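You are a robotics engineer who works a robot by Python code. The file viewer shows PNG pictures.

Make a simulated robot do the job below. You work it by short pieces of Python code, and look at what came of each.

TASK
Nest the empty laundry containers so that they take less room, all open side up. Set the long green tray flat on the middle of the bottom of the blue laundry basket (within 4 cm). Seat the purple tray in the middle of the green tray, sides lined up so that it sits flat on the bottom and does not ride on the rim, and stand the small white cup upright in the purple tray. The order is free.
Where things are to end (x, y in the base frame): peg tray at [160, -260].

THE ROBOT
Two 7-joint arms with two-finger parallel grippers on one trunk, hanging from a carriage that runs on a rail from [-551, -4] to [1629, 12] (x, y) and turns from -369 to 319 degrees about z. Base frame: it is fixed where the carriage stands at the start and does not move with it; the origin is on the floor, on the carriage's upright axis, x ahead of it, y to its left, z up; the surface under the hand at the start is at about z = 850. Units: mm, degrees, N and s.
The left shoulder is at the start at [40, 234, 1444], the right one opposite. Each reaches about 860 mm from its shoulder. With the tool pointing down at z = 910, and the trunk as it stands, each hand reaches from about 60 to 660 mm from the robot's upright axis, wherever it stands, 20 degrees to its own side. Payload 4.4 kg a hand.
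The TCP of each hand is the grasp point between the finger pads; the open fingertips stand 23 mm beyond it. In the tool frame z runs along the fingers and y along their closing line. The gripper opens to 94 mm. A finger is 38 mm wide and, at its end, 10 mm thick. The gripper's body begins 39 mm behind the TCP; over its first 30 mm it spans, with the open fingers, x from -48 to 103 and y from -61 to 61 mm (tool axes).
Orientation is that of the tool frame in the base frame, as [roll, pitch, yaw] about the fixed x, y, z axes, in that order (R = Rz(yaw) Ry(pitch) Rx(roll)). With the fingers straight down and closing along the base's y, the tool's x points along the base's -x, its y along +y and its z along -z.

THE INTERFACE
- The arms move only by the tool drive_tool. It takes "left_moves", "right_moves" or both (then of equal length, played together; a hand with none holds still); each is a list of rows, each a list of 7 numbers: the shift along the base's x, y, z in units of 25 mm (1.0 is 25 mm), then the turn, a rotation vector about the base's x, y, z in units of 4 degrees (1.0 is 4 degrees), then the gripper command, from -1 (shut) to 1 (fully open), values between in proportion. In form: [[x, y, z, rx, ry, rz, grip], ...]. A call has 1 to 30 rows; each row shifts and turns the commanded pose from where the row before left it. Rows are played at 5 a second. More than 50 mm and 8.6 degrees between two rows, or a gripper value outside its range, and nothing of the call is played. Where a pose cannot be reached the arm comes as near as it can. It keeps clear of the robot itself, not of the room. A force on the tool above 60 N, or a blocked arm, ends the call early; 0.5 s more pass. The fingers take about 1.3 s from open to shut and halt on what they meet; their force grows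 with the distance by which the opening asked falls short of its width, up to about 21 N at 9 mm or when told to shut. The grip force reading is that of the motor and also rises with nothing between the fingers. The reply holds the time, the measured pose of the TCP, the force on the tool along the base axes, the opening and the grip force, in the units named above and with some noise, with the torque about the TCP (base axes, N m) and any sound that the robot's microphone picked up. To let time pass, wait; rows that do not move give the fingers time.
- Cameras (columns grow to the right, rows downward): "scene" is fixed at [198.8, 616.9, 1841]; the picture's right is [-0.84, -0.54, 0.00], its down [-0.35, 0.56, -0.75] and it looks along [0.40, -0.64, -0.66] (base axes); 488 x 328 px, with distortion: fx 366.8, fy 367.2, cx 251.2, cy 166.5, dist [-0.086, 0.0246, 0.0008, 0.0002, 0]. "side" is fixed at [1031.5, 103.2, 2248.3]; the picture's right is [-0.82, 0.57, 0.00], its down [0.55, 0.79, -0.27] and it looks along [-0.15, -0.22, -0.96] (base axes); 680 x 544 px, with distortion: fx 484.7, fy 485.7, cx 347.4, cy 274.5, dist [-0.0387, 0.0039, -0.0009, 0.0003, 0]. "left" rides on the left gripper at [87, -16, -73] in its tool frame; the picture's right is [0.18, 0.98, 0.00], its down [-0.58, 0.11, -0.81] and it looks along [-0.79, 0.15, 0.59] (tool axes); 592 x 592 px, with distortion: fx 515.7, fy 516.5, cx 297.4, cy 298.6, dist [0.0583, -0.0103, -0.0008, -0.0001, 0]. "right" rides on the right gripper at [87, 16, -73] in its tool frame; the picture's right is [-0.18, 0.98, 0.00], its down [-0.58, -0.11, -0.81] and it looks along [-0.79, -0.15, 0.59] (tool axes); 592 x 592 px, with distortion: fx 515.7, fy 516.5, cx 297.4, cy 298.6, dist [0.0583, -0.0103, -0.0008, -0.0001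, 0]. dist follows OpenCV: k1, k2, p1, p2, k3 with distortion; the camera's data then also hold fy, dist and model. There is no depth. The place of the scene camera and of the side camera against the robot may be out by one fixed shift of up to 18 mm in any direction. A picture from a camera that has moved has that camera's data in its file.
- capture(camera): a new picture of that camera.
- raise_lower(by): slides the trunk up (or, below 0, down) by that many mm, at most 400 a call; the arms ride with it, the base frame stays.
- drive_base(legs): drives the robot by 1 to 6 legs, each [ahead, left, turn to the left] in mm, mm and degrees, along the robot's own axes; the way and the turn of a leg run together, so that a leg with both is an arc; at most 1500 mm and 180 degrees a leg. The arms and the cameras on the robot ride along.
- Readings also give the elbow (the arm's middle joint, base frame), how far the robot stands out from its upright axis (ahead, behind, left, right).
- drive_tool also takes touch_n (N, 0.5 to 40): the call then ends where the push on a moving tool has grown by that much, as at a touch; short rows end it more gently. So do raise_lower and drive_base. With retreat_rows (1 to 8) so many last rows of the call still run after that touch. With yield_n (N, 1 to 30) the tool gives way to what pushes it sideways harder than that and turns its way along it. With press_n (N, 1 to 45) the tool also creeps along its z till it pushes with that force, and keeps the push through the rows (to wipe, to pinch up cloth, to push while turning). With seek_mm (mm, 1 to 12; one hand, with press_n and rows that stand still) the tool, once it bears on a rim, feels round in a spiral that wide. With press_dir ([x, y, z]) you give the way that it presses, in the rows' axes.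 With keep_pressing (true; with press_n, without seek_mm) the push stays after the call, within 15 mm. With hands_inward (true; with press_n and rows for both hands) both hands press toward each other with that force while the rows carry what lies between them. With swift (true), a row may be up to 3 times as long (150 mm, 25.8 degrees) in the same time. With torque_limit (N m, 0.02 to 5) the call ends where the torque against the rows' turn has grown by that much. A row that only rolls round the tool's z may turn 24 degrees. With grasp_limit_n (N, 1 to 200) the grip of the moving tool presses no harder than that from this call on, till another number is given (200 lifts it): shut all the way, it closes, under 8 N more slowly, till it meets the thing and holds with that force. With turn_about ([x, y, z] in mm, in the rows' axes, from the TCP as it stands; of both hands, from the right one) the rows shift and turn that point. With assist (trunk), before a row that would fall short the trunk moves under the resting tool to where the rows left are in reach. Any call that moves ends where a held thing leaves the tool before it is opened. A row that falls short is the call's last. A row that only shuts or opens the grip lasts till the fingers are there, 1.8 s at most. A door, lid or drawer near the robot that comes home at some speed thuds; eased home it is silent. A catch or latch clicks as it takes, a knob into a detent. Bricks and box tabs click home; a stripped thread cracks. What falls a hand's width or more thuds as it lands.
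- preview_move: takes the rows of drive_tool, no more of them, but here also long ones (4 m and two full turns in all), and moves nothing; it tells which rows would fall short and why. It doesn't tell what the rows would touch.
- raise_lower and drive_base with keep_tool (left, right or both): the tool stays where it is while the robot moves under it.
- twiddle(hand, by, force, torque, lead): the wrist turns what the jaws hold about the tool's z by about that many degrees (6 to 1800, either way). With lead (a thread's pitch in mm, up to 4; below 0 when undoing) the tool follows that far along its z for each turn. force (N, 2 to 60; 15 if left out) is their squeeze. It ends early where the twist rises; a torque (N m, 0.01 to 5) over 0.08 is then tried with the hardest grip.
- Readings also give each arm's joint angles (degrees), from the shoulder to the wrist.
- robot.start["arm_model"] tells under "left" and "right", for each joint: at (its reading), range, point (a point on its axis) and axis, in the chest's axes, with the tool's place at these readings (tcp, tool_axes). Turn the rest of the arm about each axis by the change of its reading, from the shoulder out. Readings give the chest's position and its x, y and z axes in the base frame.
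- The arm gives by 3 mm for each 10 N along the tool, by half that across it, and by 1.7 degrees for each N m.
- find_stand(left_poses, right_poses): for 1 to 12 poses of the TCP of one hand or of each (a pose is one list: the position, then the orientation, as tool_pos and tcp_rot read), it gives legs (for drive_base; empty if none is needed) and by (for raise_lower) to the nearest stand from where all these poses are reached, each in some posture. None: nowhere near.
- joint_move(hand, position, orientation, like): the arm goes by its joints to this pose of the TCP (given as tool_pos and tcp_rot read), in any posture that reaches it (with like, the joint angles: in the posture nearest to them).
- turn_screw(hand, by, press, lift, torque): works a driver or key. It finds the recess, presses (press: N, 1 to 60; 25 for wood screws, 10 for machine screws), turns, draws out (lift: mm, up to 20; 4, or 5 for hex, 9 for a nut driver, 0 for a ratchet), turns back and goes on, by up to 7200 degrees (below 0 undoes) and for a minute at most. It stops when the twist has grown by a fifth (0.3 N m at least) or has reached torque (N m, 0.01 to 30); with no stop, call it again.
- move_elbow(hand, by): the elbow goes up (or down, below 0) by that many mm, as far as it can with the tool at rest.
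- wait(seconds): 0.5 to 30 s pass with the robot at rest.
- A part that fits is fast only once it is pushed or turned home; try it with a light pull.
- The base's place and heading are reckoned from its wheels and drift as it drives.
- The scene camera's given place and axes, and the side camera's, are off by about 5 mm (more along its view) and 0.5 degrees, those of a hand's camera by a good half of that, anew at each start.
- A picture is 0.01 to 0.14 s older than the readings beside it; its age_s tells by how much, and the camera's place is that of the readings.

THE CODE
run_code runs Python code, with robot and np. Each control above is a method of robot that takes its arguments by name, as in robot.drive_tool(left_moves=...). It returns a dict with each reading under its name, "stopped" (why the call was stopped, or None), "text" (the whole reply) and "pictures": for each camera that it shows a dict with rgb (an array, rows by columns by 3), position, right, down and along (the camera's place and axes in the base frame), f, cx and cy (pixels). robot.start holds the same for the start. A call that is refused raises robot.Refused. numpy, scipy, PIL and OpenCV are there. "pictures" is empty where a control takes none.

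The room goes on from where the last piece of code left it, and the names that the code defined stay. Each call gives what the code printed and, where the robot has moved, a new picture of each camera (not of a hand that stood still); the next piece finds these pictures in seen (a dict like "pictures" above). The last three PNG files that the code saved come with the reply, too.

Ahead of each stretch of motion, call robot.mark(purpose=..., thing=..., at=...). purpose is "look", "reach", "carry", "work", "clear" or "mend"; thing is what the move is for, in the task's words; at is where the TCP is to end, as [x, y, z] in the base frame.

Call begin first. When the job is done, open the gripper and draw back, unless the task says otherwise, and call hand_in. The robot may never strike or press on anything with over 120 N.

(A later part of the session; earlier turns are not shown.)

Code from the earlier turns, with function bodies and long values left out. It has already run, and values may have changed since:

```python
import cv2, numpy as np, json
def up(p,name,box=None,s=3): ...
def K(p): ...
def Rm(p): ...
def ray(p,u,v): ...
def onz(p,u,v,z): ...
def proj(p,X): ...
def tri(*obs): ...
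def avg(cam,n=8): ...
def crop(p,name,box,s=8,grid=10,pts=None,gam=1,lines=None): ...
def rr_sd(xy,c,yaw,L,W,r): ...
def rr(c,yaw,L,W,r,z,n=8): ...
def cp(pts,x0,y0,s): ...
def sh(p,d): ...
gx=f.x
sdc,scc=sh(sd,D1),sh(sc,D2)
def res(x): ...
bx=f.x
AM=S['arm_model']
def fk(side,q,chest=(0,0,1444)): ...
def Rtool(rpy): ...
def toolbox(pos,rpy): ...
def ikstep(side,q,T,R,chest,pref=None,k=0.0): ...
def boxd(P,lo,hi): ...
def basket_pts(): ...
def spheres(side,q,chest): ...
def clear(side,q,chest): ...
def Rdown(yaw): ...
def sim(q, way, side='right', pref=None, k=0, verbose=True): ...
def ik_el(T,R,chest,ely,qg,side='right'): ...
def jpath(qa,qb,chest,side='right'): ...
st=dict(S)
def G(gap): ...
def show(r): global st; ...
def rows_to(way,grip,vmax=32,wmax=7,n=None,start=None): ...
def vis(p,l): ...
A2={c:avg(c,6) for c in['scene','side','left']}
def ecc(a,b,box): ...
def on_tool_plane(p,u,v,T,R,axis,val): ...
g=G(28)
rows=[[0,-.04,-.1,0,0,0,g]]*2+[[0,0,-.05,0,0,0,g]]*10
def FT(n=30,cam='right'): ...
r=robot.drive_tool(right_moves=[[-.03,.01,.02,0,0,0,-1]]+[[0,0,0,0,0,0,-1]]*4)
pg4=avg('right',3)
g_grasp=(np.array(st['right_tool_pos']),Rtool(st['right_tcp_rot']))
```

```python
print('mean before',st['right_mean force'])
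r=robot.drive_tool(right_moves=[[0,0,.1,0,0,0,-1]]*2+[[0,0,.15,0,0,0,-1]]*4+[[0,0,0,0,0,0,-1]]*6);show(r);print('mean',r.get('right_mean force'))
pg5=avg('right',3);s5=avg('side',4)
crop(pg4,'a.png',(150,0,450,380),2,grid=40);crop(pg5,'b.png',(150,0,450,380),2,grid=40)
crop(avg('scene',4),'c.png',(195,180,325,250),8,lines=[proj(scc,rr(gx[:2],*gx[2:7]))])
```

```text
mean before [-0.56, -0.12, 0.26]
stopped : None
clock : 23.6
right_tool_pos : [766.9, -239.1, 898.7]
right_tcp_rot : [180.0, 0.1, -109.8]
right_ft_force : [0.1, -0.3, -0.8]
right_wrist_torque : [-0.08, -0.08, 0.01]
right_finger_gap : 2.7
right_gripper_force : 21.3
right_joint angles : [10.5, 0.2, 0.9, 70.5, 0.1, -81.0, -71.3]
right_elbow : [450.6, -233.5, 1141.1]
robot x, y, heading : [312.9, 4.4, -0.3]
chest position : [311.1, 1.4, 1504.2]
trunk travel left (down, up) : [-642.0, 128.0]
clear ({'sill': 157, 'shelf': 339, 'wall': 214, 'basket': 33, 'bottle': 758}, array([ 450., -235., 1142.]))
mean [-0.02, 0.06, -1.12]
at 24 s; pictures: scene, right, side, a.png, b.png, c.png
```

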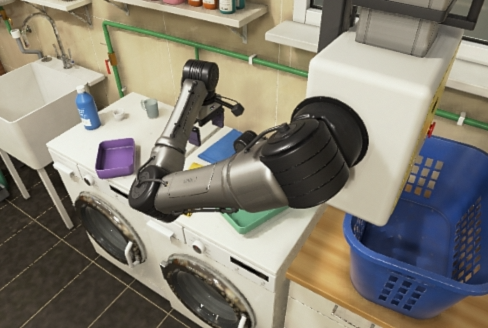

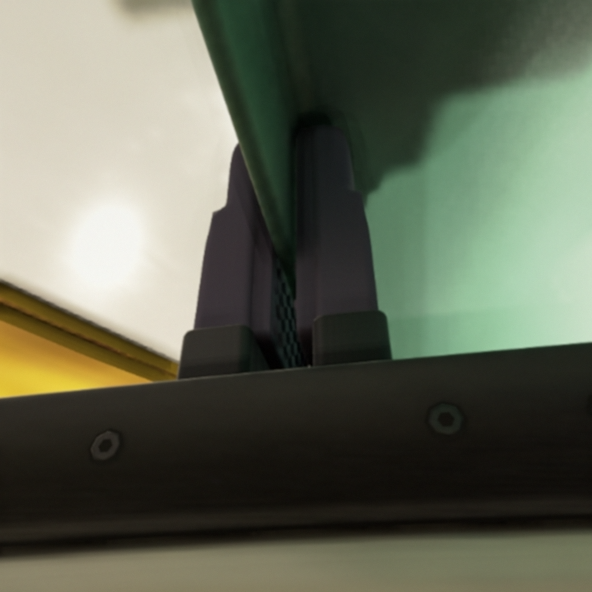

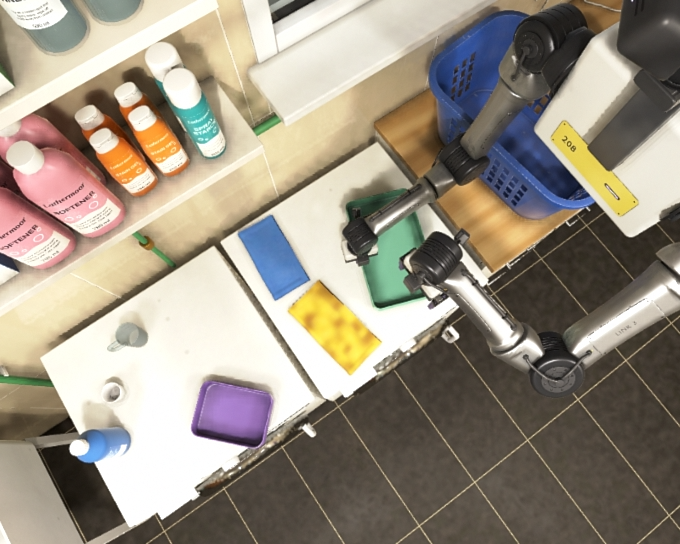

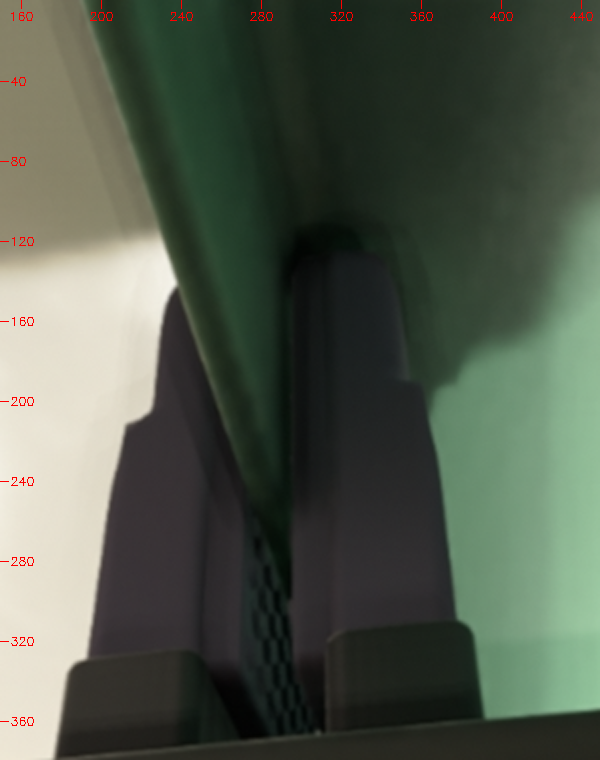

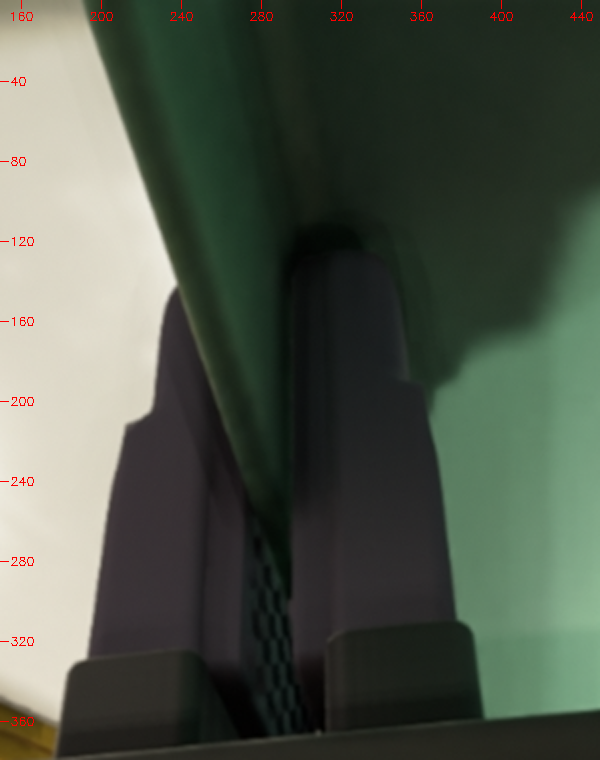

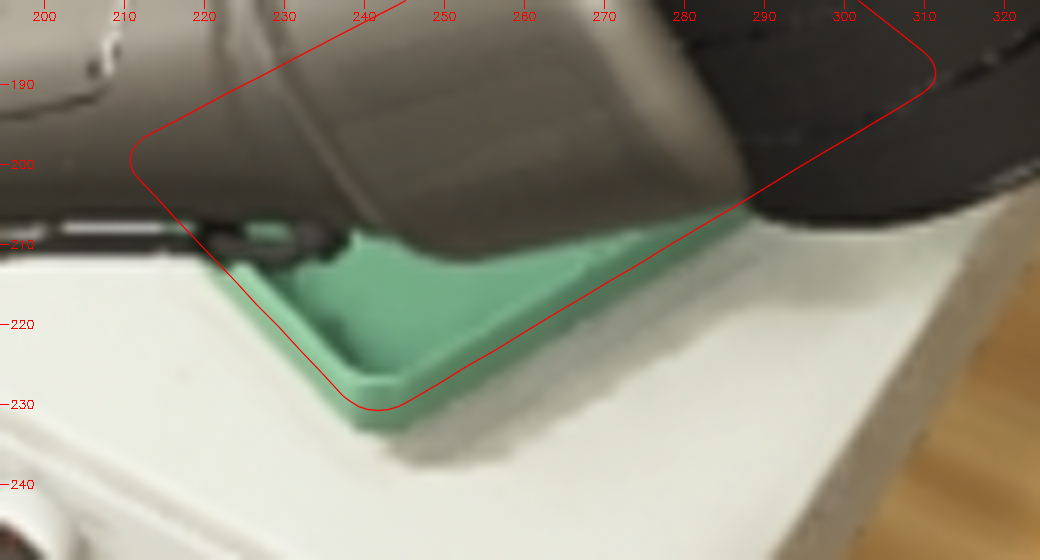

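```python
AM['right']['range'][5]=[-104,104]
sB=avg('scene',6)
Lr=[rr(bx[:2],*bx[2:7]),rr(bx[:2],bx[2],*bx[8:12]),rr(bx[:2],bx[2],bx[3]+38,bx[4]+38,104,bx[6])]
crop(A2['scene'],'a.png',(325,120,488,328),5,grid=20,gam=.6,lines=[proj(scc,vis(scc,l)) for l in Lr])
crop(A2['side'],'b.png',(415,0,640,235),5,grid=20,gam=.6,lines=[proj(sdc,l) for l in Lr])
q1=np.array(st['right_joint angles'])
for xb in(-110,-140):
    q=sim(q1,[(767,-239,899,250,311,1504),(767,-239,1025,250,311,1630),(750,-243,1110,262,311,1630),(252-xb+311,-247,1182,276.5,311,1630),(252,-247,1182,276.5,xb,1630),(252,-247,892,276.5,xb,1630)])
```

```text
[ 767 -239 1025  250  311 1630] el [ 450. -235. 1268.] {'sill': 145, 'shelf': 236, 'wall': 215, 'basket': 37, 'bottle': 757} q [ 11   0   1  71   0 -81 -71] 
[ 750 -243 1110  262  311 1630] el [ 423. -253. 1262.] {'sill': 130, 'shelf': 187, 'wall': 204, 'basket': 93, 'bottle': 763} q [  6   3  -2  91   3 -97 -80] 
[ 673 -247 1182  276  311 1630] el [ 387. -397. 1293.] {'sill': -5, 'shelf': 189, 'wall': 82, 'basket': 79, 'bottle': 801} q [   1   27  -21  115   27 -104  -66] 
[ 252 -247 1182  276 -110 1630] el [ -34. -397. 1293.] {'sill': -5, 'shelf': 224, 'wall': 82, 'basket': 85, 'bottle': 887} q [   1   27  -21  115   27 -104  -66] 
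[ 252 -247  892  276 -110 1630] el [  14. -304. 1270.] {'sill': -3, 'shelf': 605, 'wall': 84, 'basket': 19, 'bottle': 1268} q [  9  13 -29  51  20 -54 -81] 
[ 767 -239 1025  250  311 1630] el [ 450. -235. 1268.] {'sill': 145, 'shelf': 236, 'wall': 215, 'basket': 37, 'bottle': 757} q [ 11   0   1  71   0 -81 -71] 
[ 750 -243 1110  262  311 1630] el [ 423. -253. 1262.] {'sill': 130, 'shelf': 187, 'wall': 204, 'basket': 93, 'bottle': 763} q [  6   3  -2  91   3 -97 -80] 
[ 703 -247 1182  276  311 1630] el [ 412. -387. 1292.] {'sill': 0, 'shelf': 184, 'wall': 91, 'basket': 82, 'bottle': 798} q [   5   26  -21  110   27 -104  -68] 
[ 252 -247 1182  276 -140 1630] el [ -39. -387. 1292.] {'sill': 0, 'shelf': 199, 'wall': 91, 'basket': 85, 'bottle': 858} q [   5   26  -21  110   27 -104  -68] 
[ 252 -247  892  276 -140 1630] el [  17. -290. 1277.] {'sill': 3, 'shelf': 605, 'wall': 93, 'basket': 19, 'bottle': 1269} q [ 14  11 -28  43  21 -52 -83]
at 24 s; pictures: a.png, b.png
```

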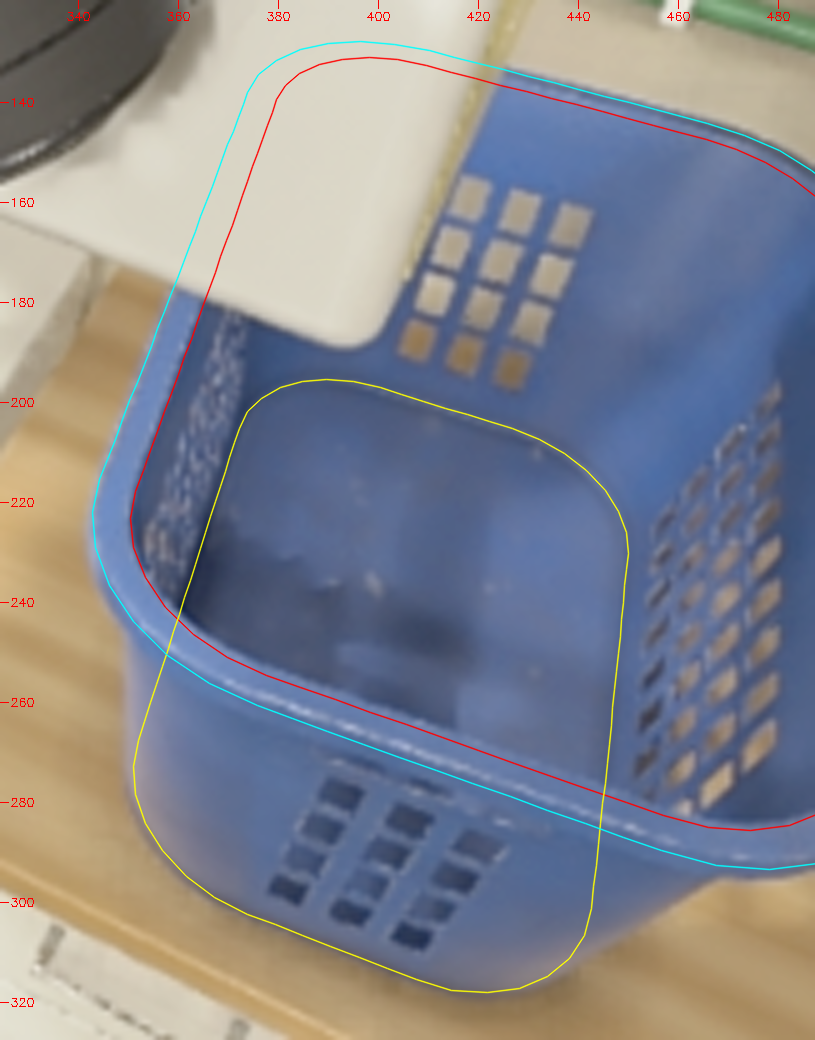

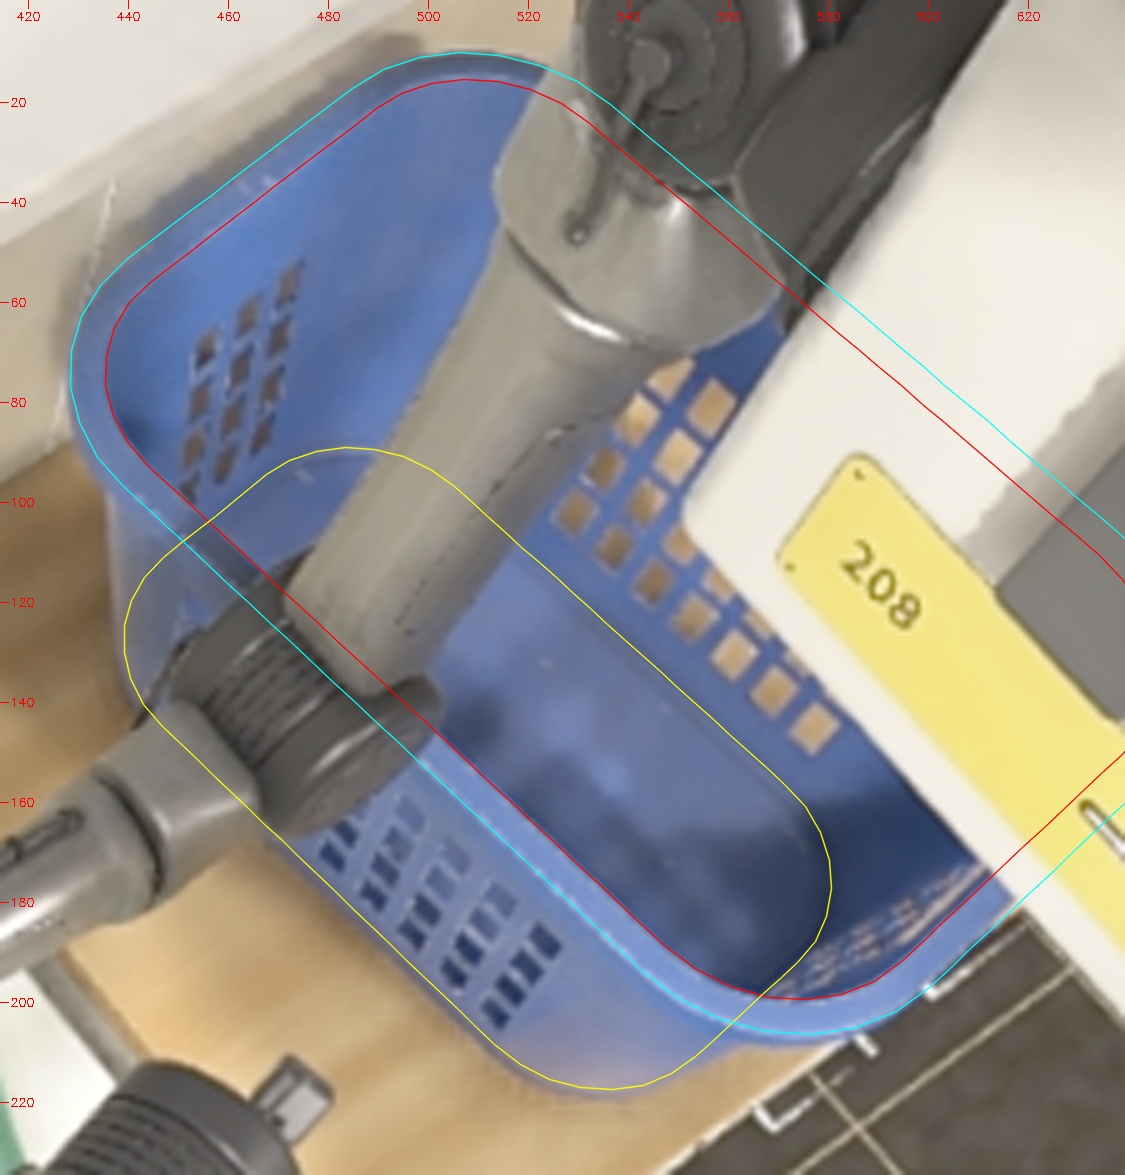

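```python
AM['right']['range'][5]=[-115,115]
robot.mark(purpose='carry',thing='long green tray',at=[252,-247,893])
show(robot.raise_lower(by=126,touch_n=20))
pg6=avg('right',3);print('slip px',ecc(pg5,pg6,(185,0,290,110)))
q1=np.array(st['right_joint angles']);ch=np.array(st['chest position'])
tc=np.array([685,-247,1183])
qb=ik_el(tc,Rdown(276.5),ch,-205,q1);print(qb.round(1));jpath(q1,qb,ch)
```

```text
stopped : None
clock : 32.0
right_tool_pos : [765.5, -239.7, 1023.7]
right_tcp_rot : [180.0, 0.1, -109.8]
right_ft_force : [0.4, -0.4, -0.9]
right_wrist_torque : [-0.03, -0.1, -0.01]
right_finger_gap : 2.7
right_gripper_force : 21.3
right_joint angles : [10.2, 0.1, 0.9, 71.4, 0.0, -81.6, -71.4]
right_elbow : [449.9, -234.4, 1264.3]
robot x, y, heading : [312.9, 4.4, -0.3]
chest position : [313.2, 1.2, 1628.4]
trunk travel left (down, up) : [-768.0, 2.0]
clear ({'sill': 146, 'shelf': 235, 'wall': 215, 'basket': 109, 'bottle': 758}, array([ 450., -234., 1265.]))
slip px (0.998, array([0.01, 0.15], dtype=float32))
[  -1.6   -4.8    6.2  113.8   -5.  -111.6 -104.7]
    [ 768. -239. 1025.] tilt 0 ({'sill': 146, 'shelf': 235, 'wall': 215, 'basket': 109, 'bottle': 758}, array([ 450., -234., 1265.]))
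    [ 763. -238. 1044.] tilt 0 ({'sill': 150, 'shelf': 225, 'wall': 213, 'basket': 102, 'bottle': 764}, array([ 441., -231., 1263.]))
    [ 756. -237. 1063.] tilt 0 ({'sill': 155, 'shelf': 215, 'wall': 211, 'basket': 95, 'bottle': 772}, array([ 431., -227., 1261.]))
    [ 749. -238. 1083.] tilt 0 ({'sill': 159, 'shelf': 207, 'wall': 209, 'basket': 89, 'bottle': 781}, array([ 422., -223., 1259.]))
    [ 739. -239. 1103.] tilt 0 ({'sill': 161, 'shelf': 201, 'wall': 207, 'basket': 84, 'bottle': 793}, array([ 412., -220., 1258.]))
    [ 728. -240. 1123.] tilt 0 ({'sill': 153, 'shelf': 198, 'wall': 204, 'basket': 80, 'bottle': 807}, array([ 403., -216., 1256.]))
    [ 715. -242. 1143.] tilt 0 ({'sill': 146, 'shelf': 198, 'wall': 201, 'basket': 76, 'bottle': 823}, array([ 393., -212., 1255.]))
    [ 701. -245. 1163.] tilt 0 ({'sill': 132, 'shelf': 201, 'wall': 198, 'basket': 73, 'bottle': 841}, array([ 383., -209., 1255.]))
    [ 685. -247. 1183.] tilt 0 ({'sill': 117, 'shelf': 208, 'wall': 195, 'basket': 71, 'bottle': 861}, array([ 374., -205., 1254.]))
at 32 s; pictures: scene, right, left, side
```

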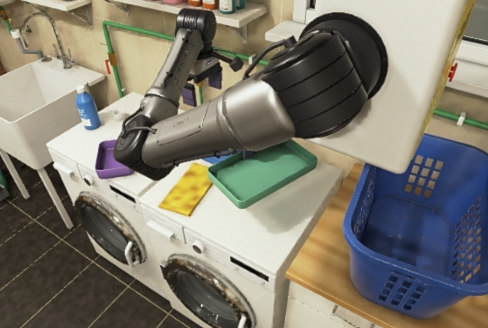

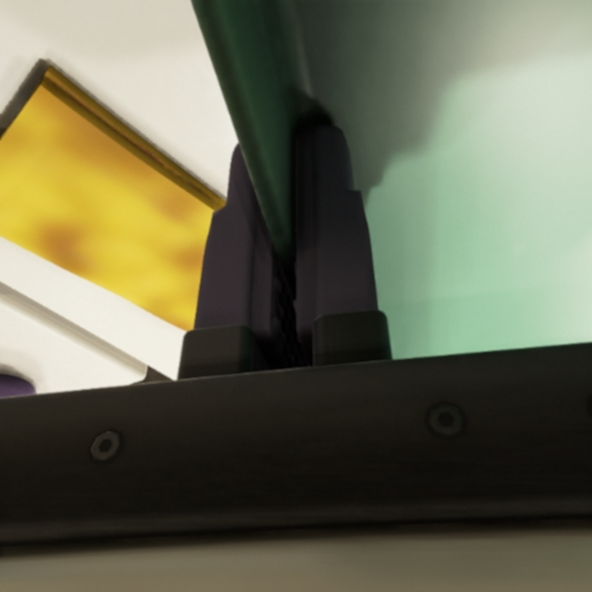

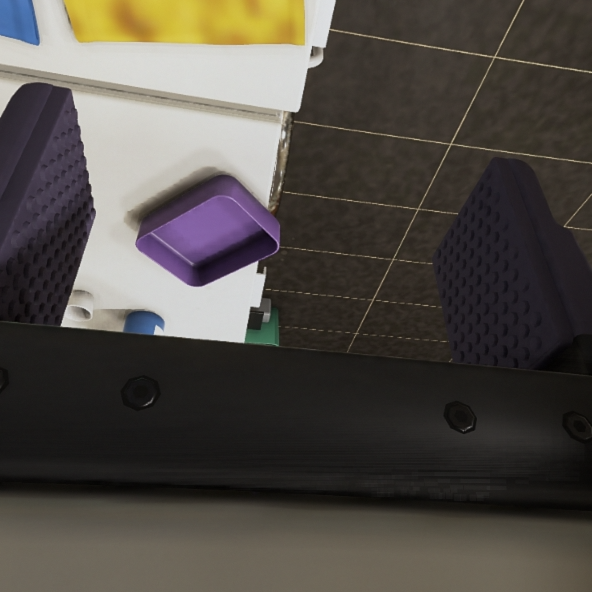

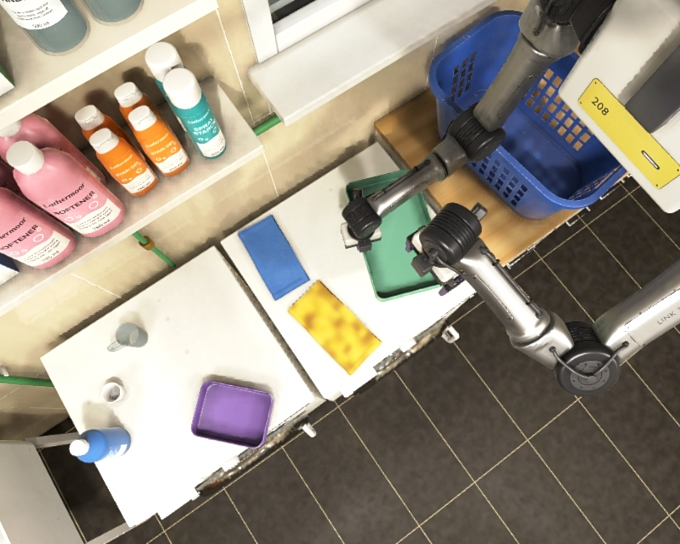

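```python
pL=avg('left',4)
show(robot.joint_move(hand='right',position=tc.tolist(),orientation=[180,0,-83.5],like=qb.tolist()))
T0,R0=g_grasp
gc_tool=R0.T@(np.r_[gx[:2]+[-1,1],888.5]-T0);print(gc_tool)
def held(l,T0,R0):
    T=np.array(st['right_tool_pos']);R=Rtool(st['right_tcp_rot']);return (l-T0)@R0@R.T+T
GL=[rr(gx[:2]+[-1,1],*gx[2:7]),rr(gx[:2]+[-1,1],*gx[2:6],851)]
a1,a2=avg('scene',4),avg('side',4)
crop(a1,'a.png',(200,80,400,230),5,grid=20,lines=[proj(scc,held(l,T0,R0)) for l in GL])
crop(a2,'b.png',(330,120,530,320),5,grid=20,lines=[proj(sdc,held(l,T0,R0)) for l in GL])
print('slip px',ecc(pg5,avg('right',3),(185,0,290,110)))
```

```text
stopped : None
clock : 33.9
right_tool_pos : [684.0, -247.0, 1182.5]
right_tcp_rot : [180.0, -0.1, -83.4]
right_ft_force : [-0.1, 0.0, -0.9]
right_wrist_torque : [0.01, -0.09, 0.01]
right_finger_gap : 2.7
right_gripper_force : 20.7
right_joint angles : [-1.3, -5.3, 6.7, 113.2, -5.4, -111.1, -105.6]
right_elbow : [373.7, -201.8, 1258.6]
robot x, y, heading : [312.9, 4.4, -0.3]
chest position : [311.2, 2.1, 1631.3]
trunk travel left (down, up) : [-768.0, 2.0]
clear ({'sill': 116, 'shelf': 208, 'wall': 196, 'basket': 74, 'bottle': 861}, array([ 374., -201., 1258.]))
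[ -0.91021288  97.01364207 -10.49842737]
Traceback (most recent call last):
  File "code28", line 12, in <module>
    print('slip px',ecc(pg5,avg('right',3),(185,0,290,110)))
                    ~~~^^^^^^^^^^^^^^^^^^^^^^^^^^^^^^^^^^^^
  File "code21", line 5, in ecc
    c,W=cv2.findTransformECC(f(a),f(b),W,cv2.MOTION_TRANSLATION,(3,200,1e-6),None,1);return round(c,3),W[:,2].round(2)
        ~~~~~~~~~~~~~~~~~~~~^^^^^^^^^^^^^^^^^^^^^^^^^^^^^^^^^^^^^^^^^^^^^^^^^^^^^^^^
cv2.error: OpenCV(4.12.0) /io/opencv/modules/video/src/ecc.cpp:574: error: (-7:Iterations do not converge) NaN encountered. in function 'findTransformECC'
at 34 s; pictures: scene, right, side, a.png, b.png
```

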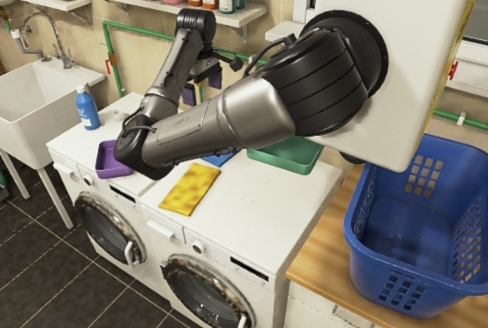

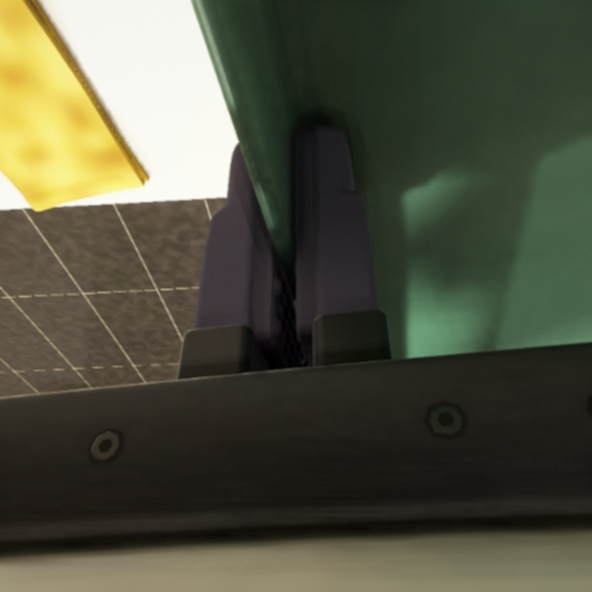

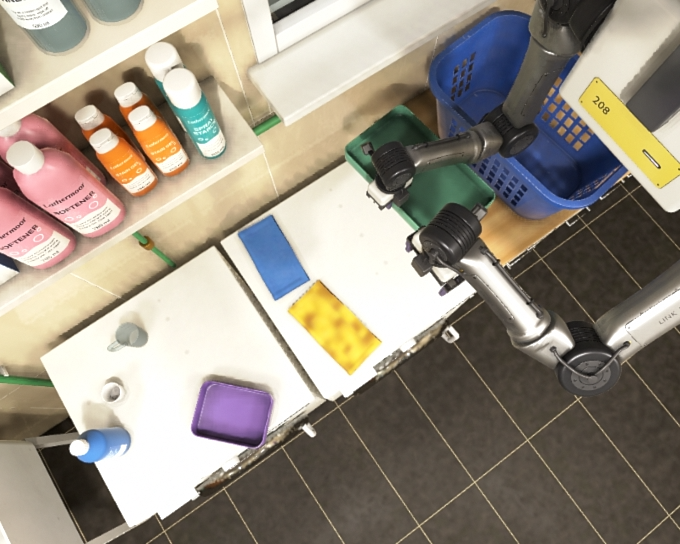

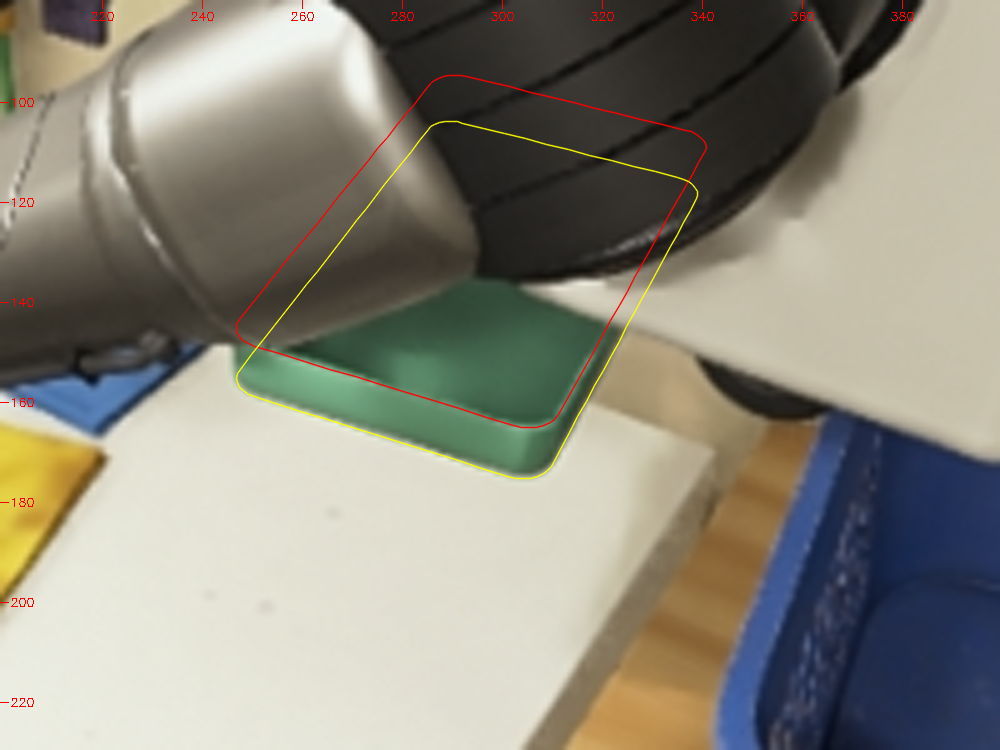

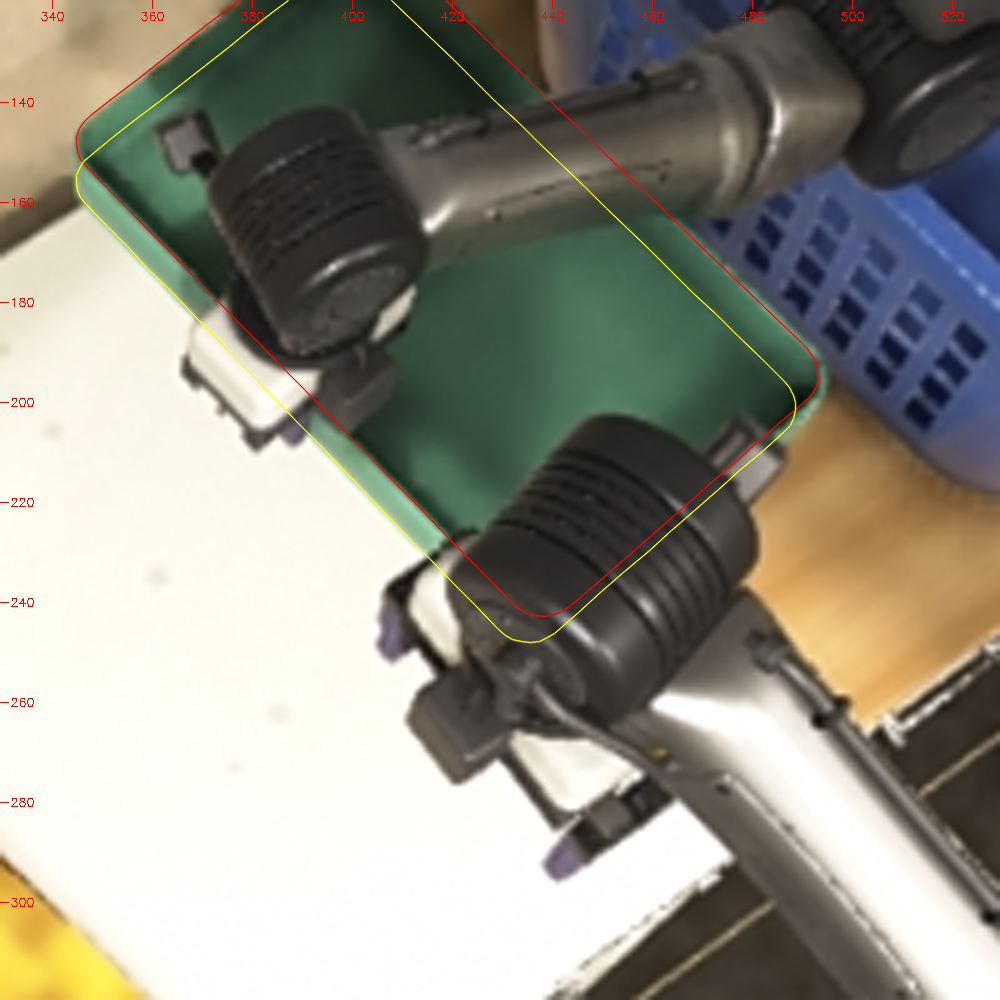

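```python
T=np.array(st['right_tool_pos']);R=Rtool(st['right_tcp_rot'])
print('rail tips',[on_tool_plane(sdc,u,v,T,R,2,-45) for u,v in cp([(185,372),(255,448)],330,120,5)],'body',[on_tool_plane(sdc,u,v,T,R,2,-60) for u,v in cp([(192,355),(260,425)],330,120,5)])
robot.mark(purpose='carry',thing='long green tray',at=[252,-247,893])
show(robot.drive_base(legs=[[-431,0,0]]))
a1,a2=avg('scene',4),avg('side',4)
BL=[rr(bx[:2],*bx[2:7])]
crop(a1,'a.png',(300,80,488,300),5,grid=20,gam=.7,lines=[proj(scc,held(l,T0,R0)) for l in GL]+[proj(scc,BL[0])])
crop(a2,'b.png',(420,0,680,230),5,grid=20,gam=.7,lines=[proj(sdc,held(l,T0,R0)) for l in GL]+[proj(sdc,BL[0])])
```

```text
rail tips [array([ 24.2, -47.8, -45. ]), array([-24.3, -49. , -45. ])] body [array([ 23.5, -44.9, -60. ]), array([-21.8, -45. , -60. ])]
stopped : None
clock : 36.7
right_tool_pos : [251.2, -249.2, 1183.2]
right_tcp_rot : [179.9, 0.1, -83.3]
right_ft_force : [0.3, 0.4, -1.4]
right_wrist_torque : [0.04, -0.1, 0.01]
right_finger_gap : 2.7
right_gripper_force : 21.0
right_joint angles : [-1.3, -5.3, 6.6, 113.1, -5.4, -111.1, -105.5]
right_elbow : [-60.3, -204.0, 1257.7]
robot x, y, heading : [-123.8, 3.0, 0.0]
chest position : [-123.3, -0.5, 1631.1]
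trunk travel left (down, up) : [-768.0, 2.0]
clear ({'sill': 115, 'shelf': 613, 'wall': 194, 'basket': 71, 'bottle': 1288}, array([ -61., -204., 1257.]))
at 37 s; pictures: scene, right, left, side, a.png, b.png
```

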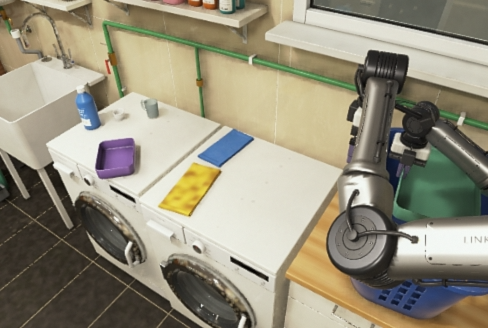

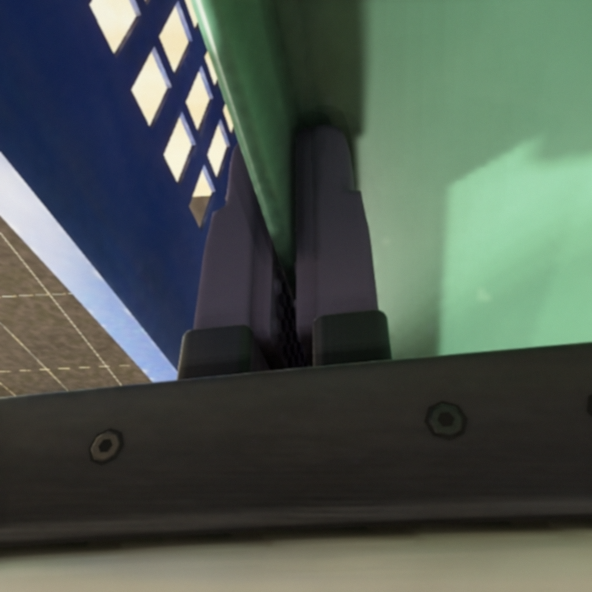

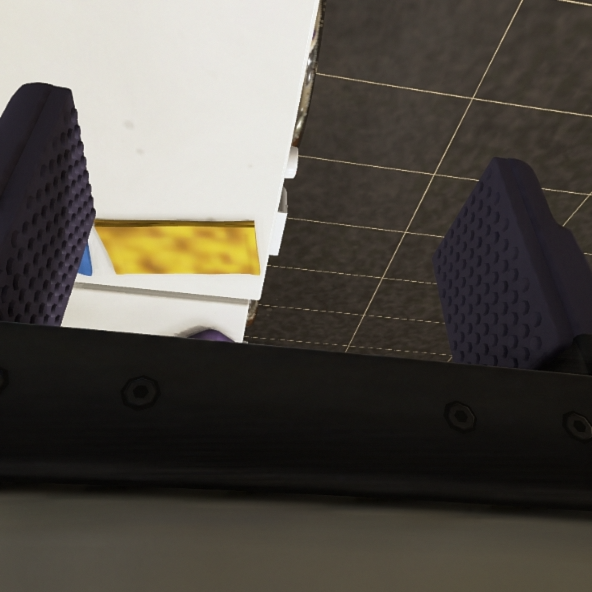

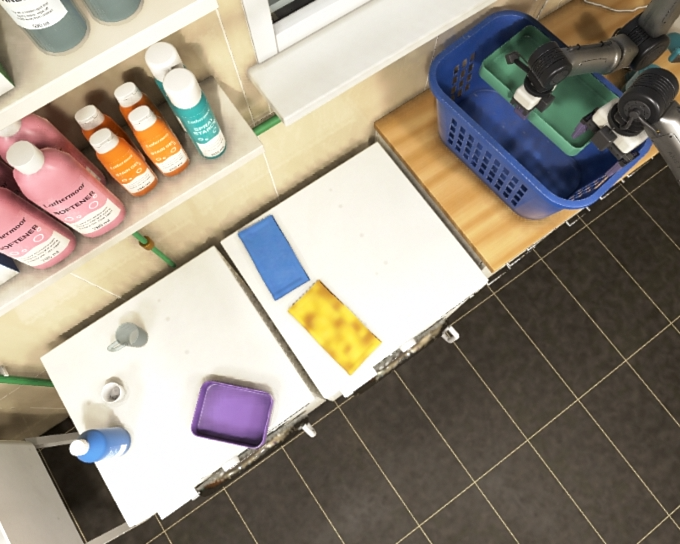

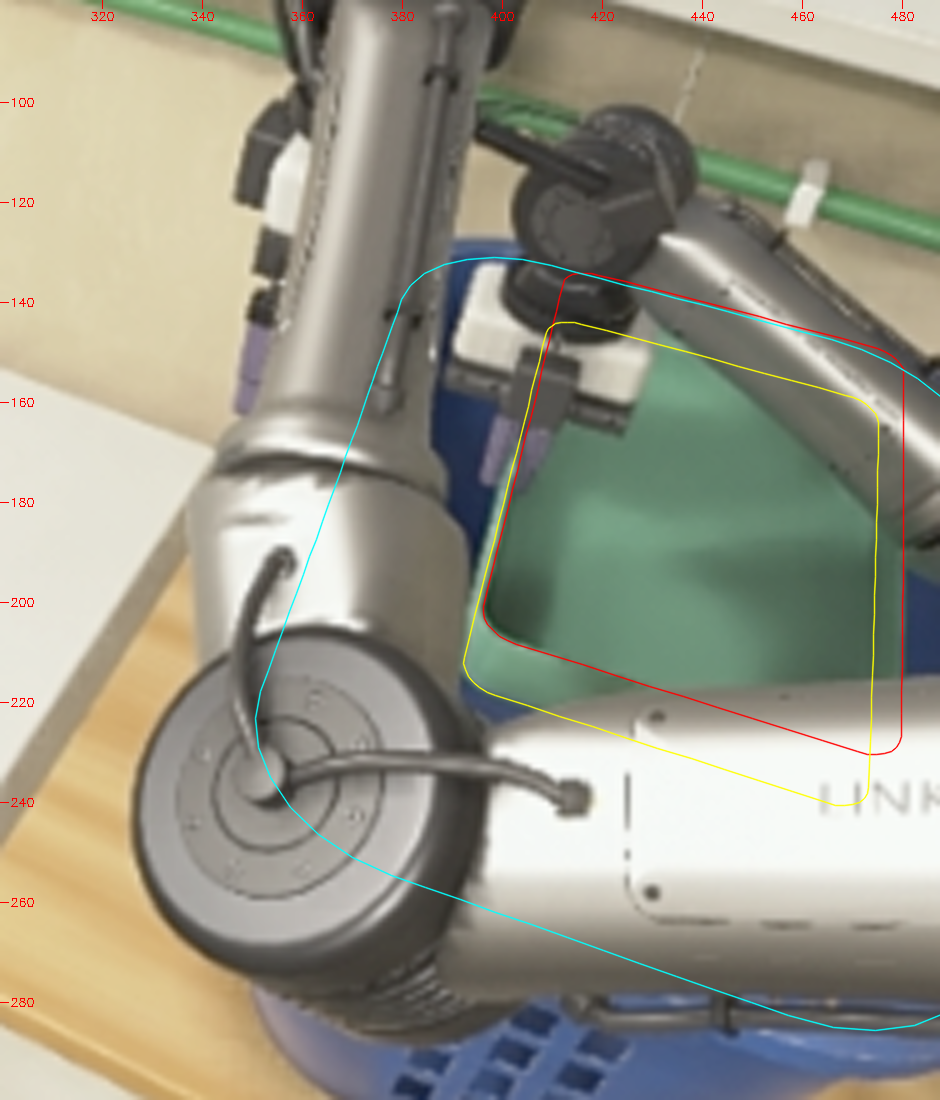

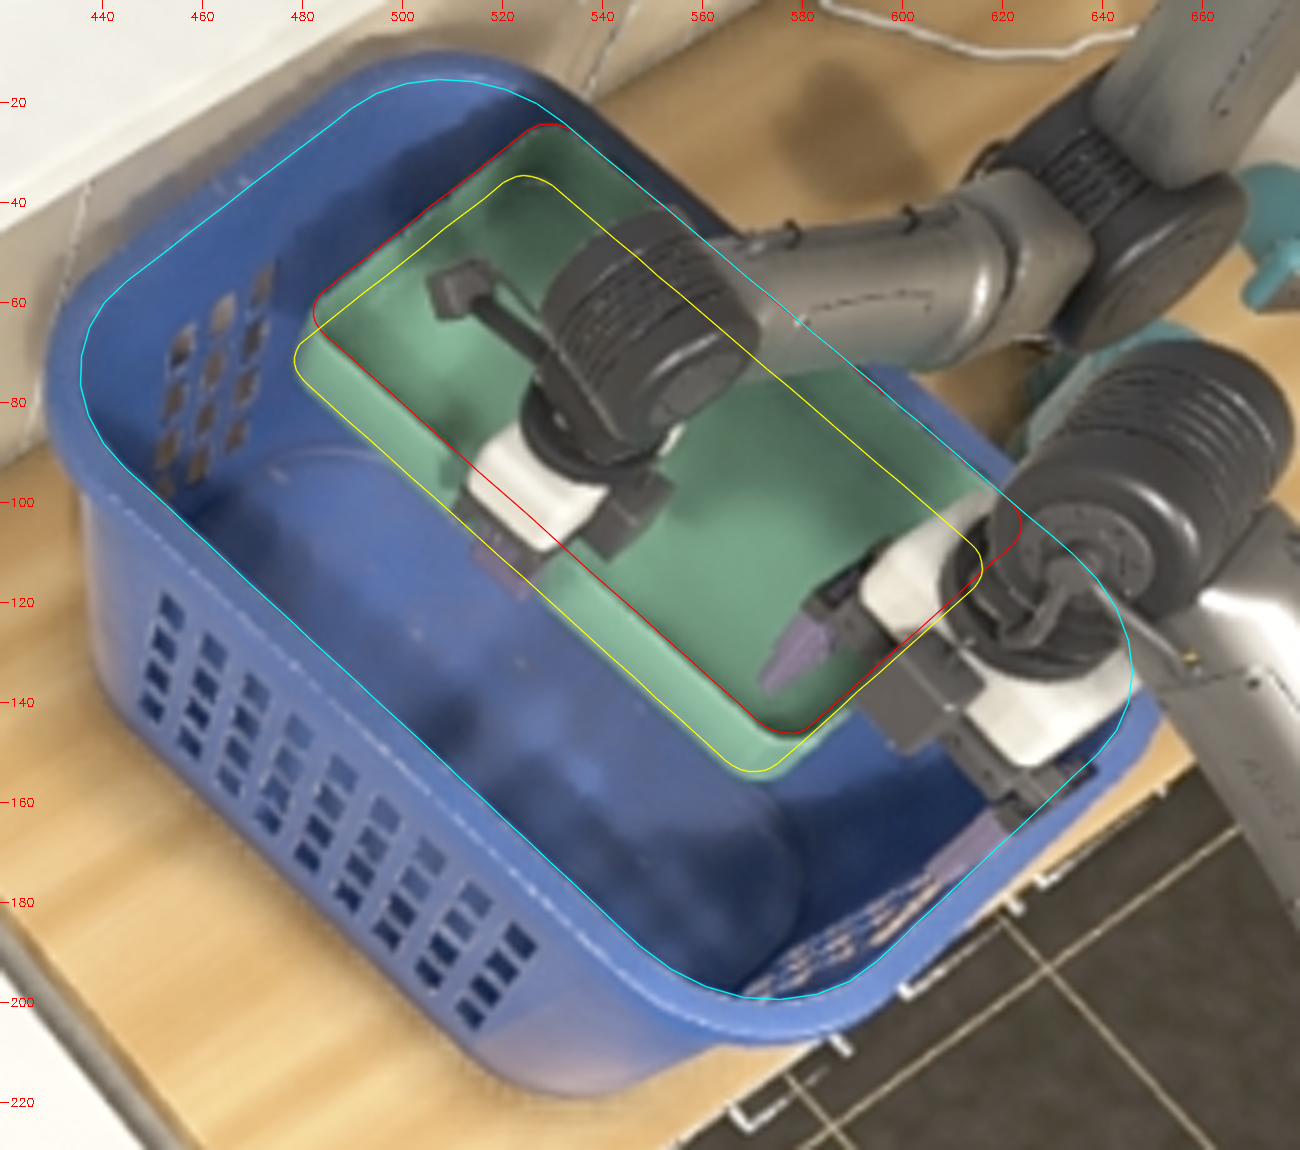

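```python
p=avg('right',3)
print('rim inner edge sd',rr_sd(np.array([onz(p,u,v,bx[6]) for u,v in[(1,152),(90,262),(170,368)]]),bx[:2],*bx[2:6]).round(1))
for a in[(523.5,132),(544,132),(503,126),(475,94.5)]:
    best=sorted([(tri((sdc,*a),(scc,*b)),b) for b in[(399,236),(422,237),(431,254),(431.5,210),(391,236)]],key=lambda t:t[0][1][0])[0];print(a,best)
q1=np.array(st['right_joint angles'])
sim(q1,[(251,-249,1183,276.5,-123,1631),(252,-248,1050,276.5,-123,1631),(252,-248,880,276.5,-123,1631)])
rows=rows_to([(252,-248,1110,276.5)],0,vmax=25);print(robot.preview_move(right_moves=[[0,0,-12.2,0,0,0,-1]])['text'])
```

```text
rim inner edge sd [0.5 0.2 2. ]
(523.5, 132) ((array([  83. , -282.7,  867.6]), [0.0, 0.0]), (431, 254))
(544, 132) ((array([ 134. , -207.6, 1006.1]), [4.0, 4.0]), (422, 237))
(503, 126) ((array([ 125.1, -336.6,  869. ]), [0.3, 0.3]), (422, 237))
(475, 94.5) ((array([ 124.5, -480.5,  868.5]), [0.1, 0.1]), (431.5, 210))
[ 252 -248 1050  276 -123 1631] el [ -69. -207. 1257.] {'sill': 126, 'shelf': 614, 'wall': 193, 'basket': 43, 'bottle': 1274} q [  -3   -5    8   91   -4  -88 -104] 
[ 252 -248  880  276 -123 1631] el [  18. -228. 1269.] {'sill': 151, 'shelf': 639, 'wall': 194, 'basket': 17, 'bottle': 1271} q [  11   -2    8   41   -4  -51 -102] 
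every row is in reach
at 37 s; pictures: scene, side
```

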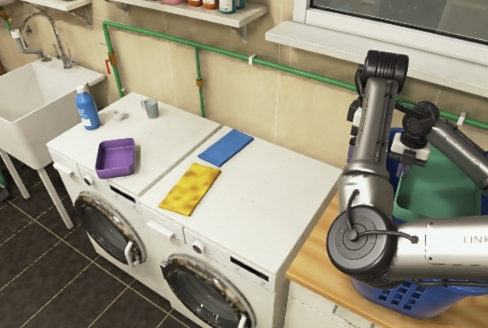

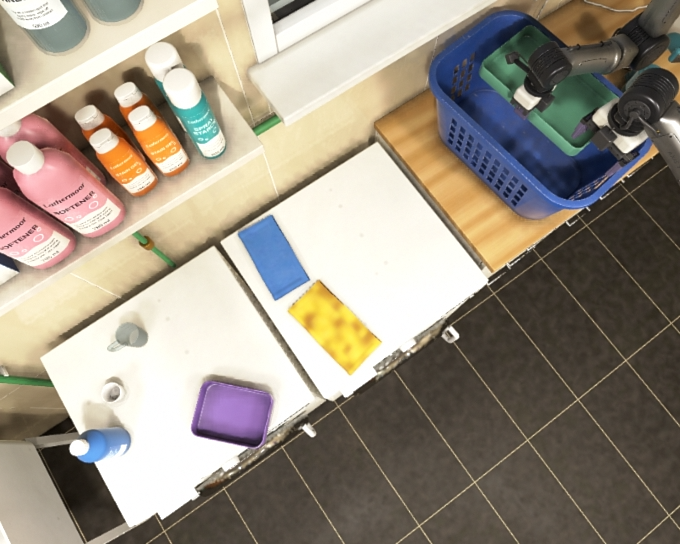

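```python
robot.mark(purpose='carry',thing='long green tray',at=[253,-248,895])
show(robot.drive_tool(right_moves=rows_to([(253,-248,912,276.5)],0,vmax=25)))
```

```text
stopped : None
clock : 39.8
right_tool_pos : [254.0, -248.2, 910.9]
right_tcp_rot : [179.9, 0.0, -83.3]
right_ft_force : [-0.3, 0.5, -0.7]
right_wrist_torque : [0.0, -0.14, 0.0]
right_finger_gap : 2.7
right_gripper_force : 21.1
right_joint angles : [6.1, -2.1, 7.0, 54.4, -3.2, -60.2, -102.0]
right_elbow : [-10.8, -225.0, 1258.2]
robot x, y, heading : [-124.3, 3.0, 0.0]
chest position : [-122.7, -0.3, 1631.4]
trunk travel left (down, up) : [-768.0, 2.0]
clear ({'sill': 157, 'shelf': 682, 'wall': 195, 'basket': 20, 'bottle': 1269}, array([ -12., -225., 1263.]))
at 40 s; pictures: scene, right, side
```

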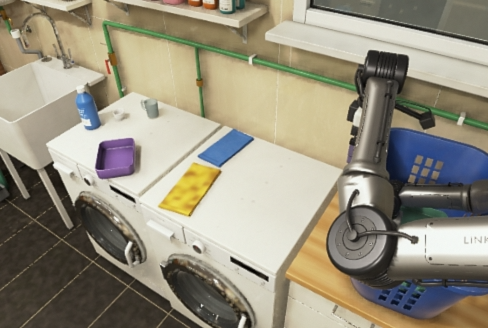

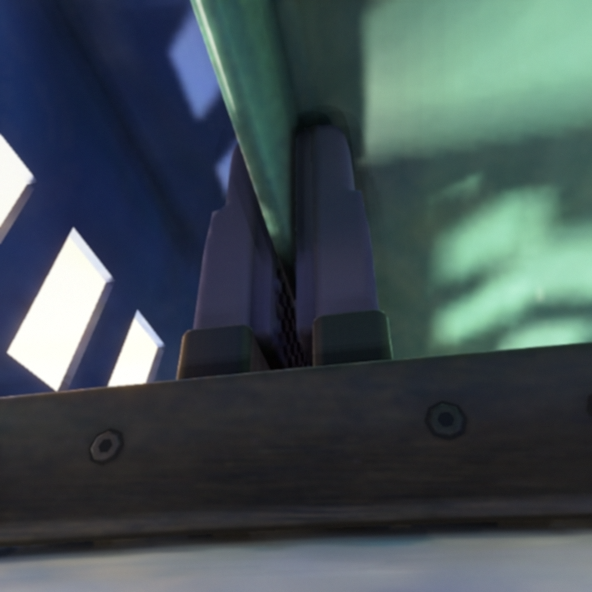

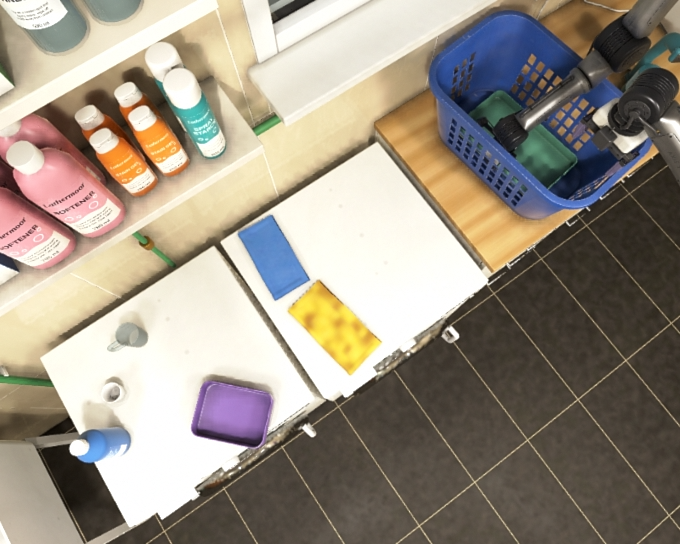

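```python
r=robot.drive_tool(right_moves=[[0,0,-.16,0,0,0,-1]]*2+[[0,0,-.08,0,0,0,-1]]*12,touch_n=3.5);show(r)
```

```text
stopped : stopped in row 11 (right hand): the force on the tool changed by as much as was asked; the commanded pose now lies on the row's line, as far along as the tool got
clock : 42.4
right_tool_pos : [255.1, -248.3, 891.2]
right_tcp_rot : [179.9, 0.0, -83.3]
right_ft_force : [-0.6, -0.1, -0.3]
right_wrist_torque : [-0.06, -0.1, 0.0]
right_finger_gap : 2.7
right_gripper_force : 20.5
right_joint angles : [9.1, -1.5, 6.8, 46.0, -3.1, -55.0, -101.4]
right_elbow : [7.0, -228.6, 1264.9]
robot x, y, heading : [-124.2, 3.0, 0.0]
chest position : [-122.6, -0.3, 1631.4]
trunk travel left (down, up) : [-767.0, 3.0]
clear ({'sill': 151, 'shelf': 691, 'wall': 195, 'basket': 16, 'bottle': 1268}, array([   7., -229., 1267.]))
at 42 s; pictures: scene, right, side
```

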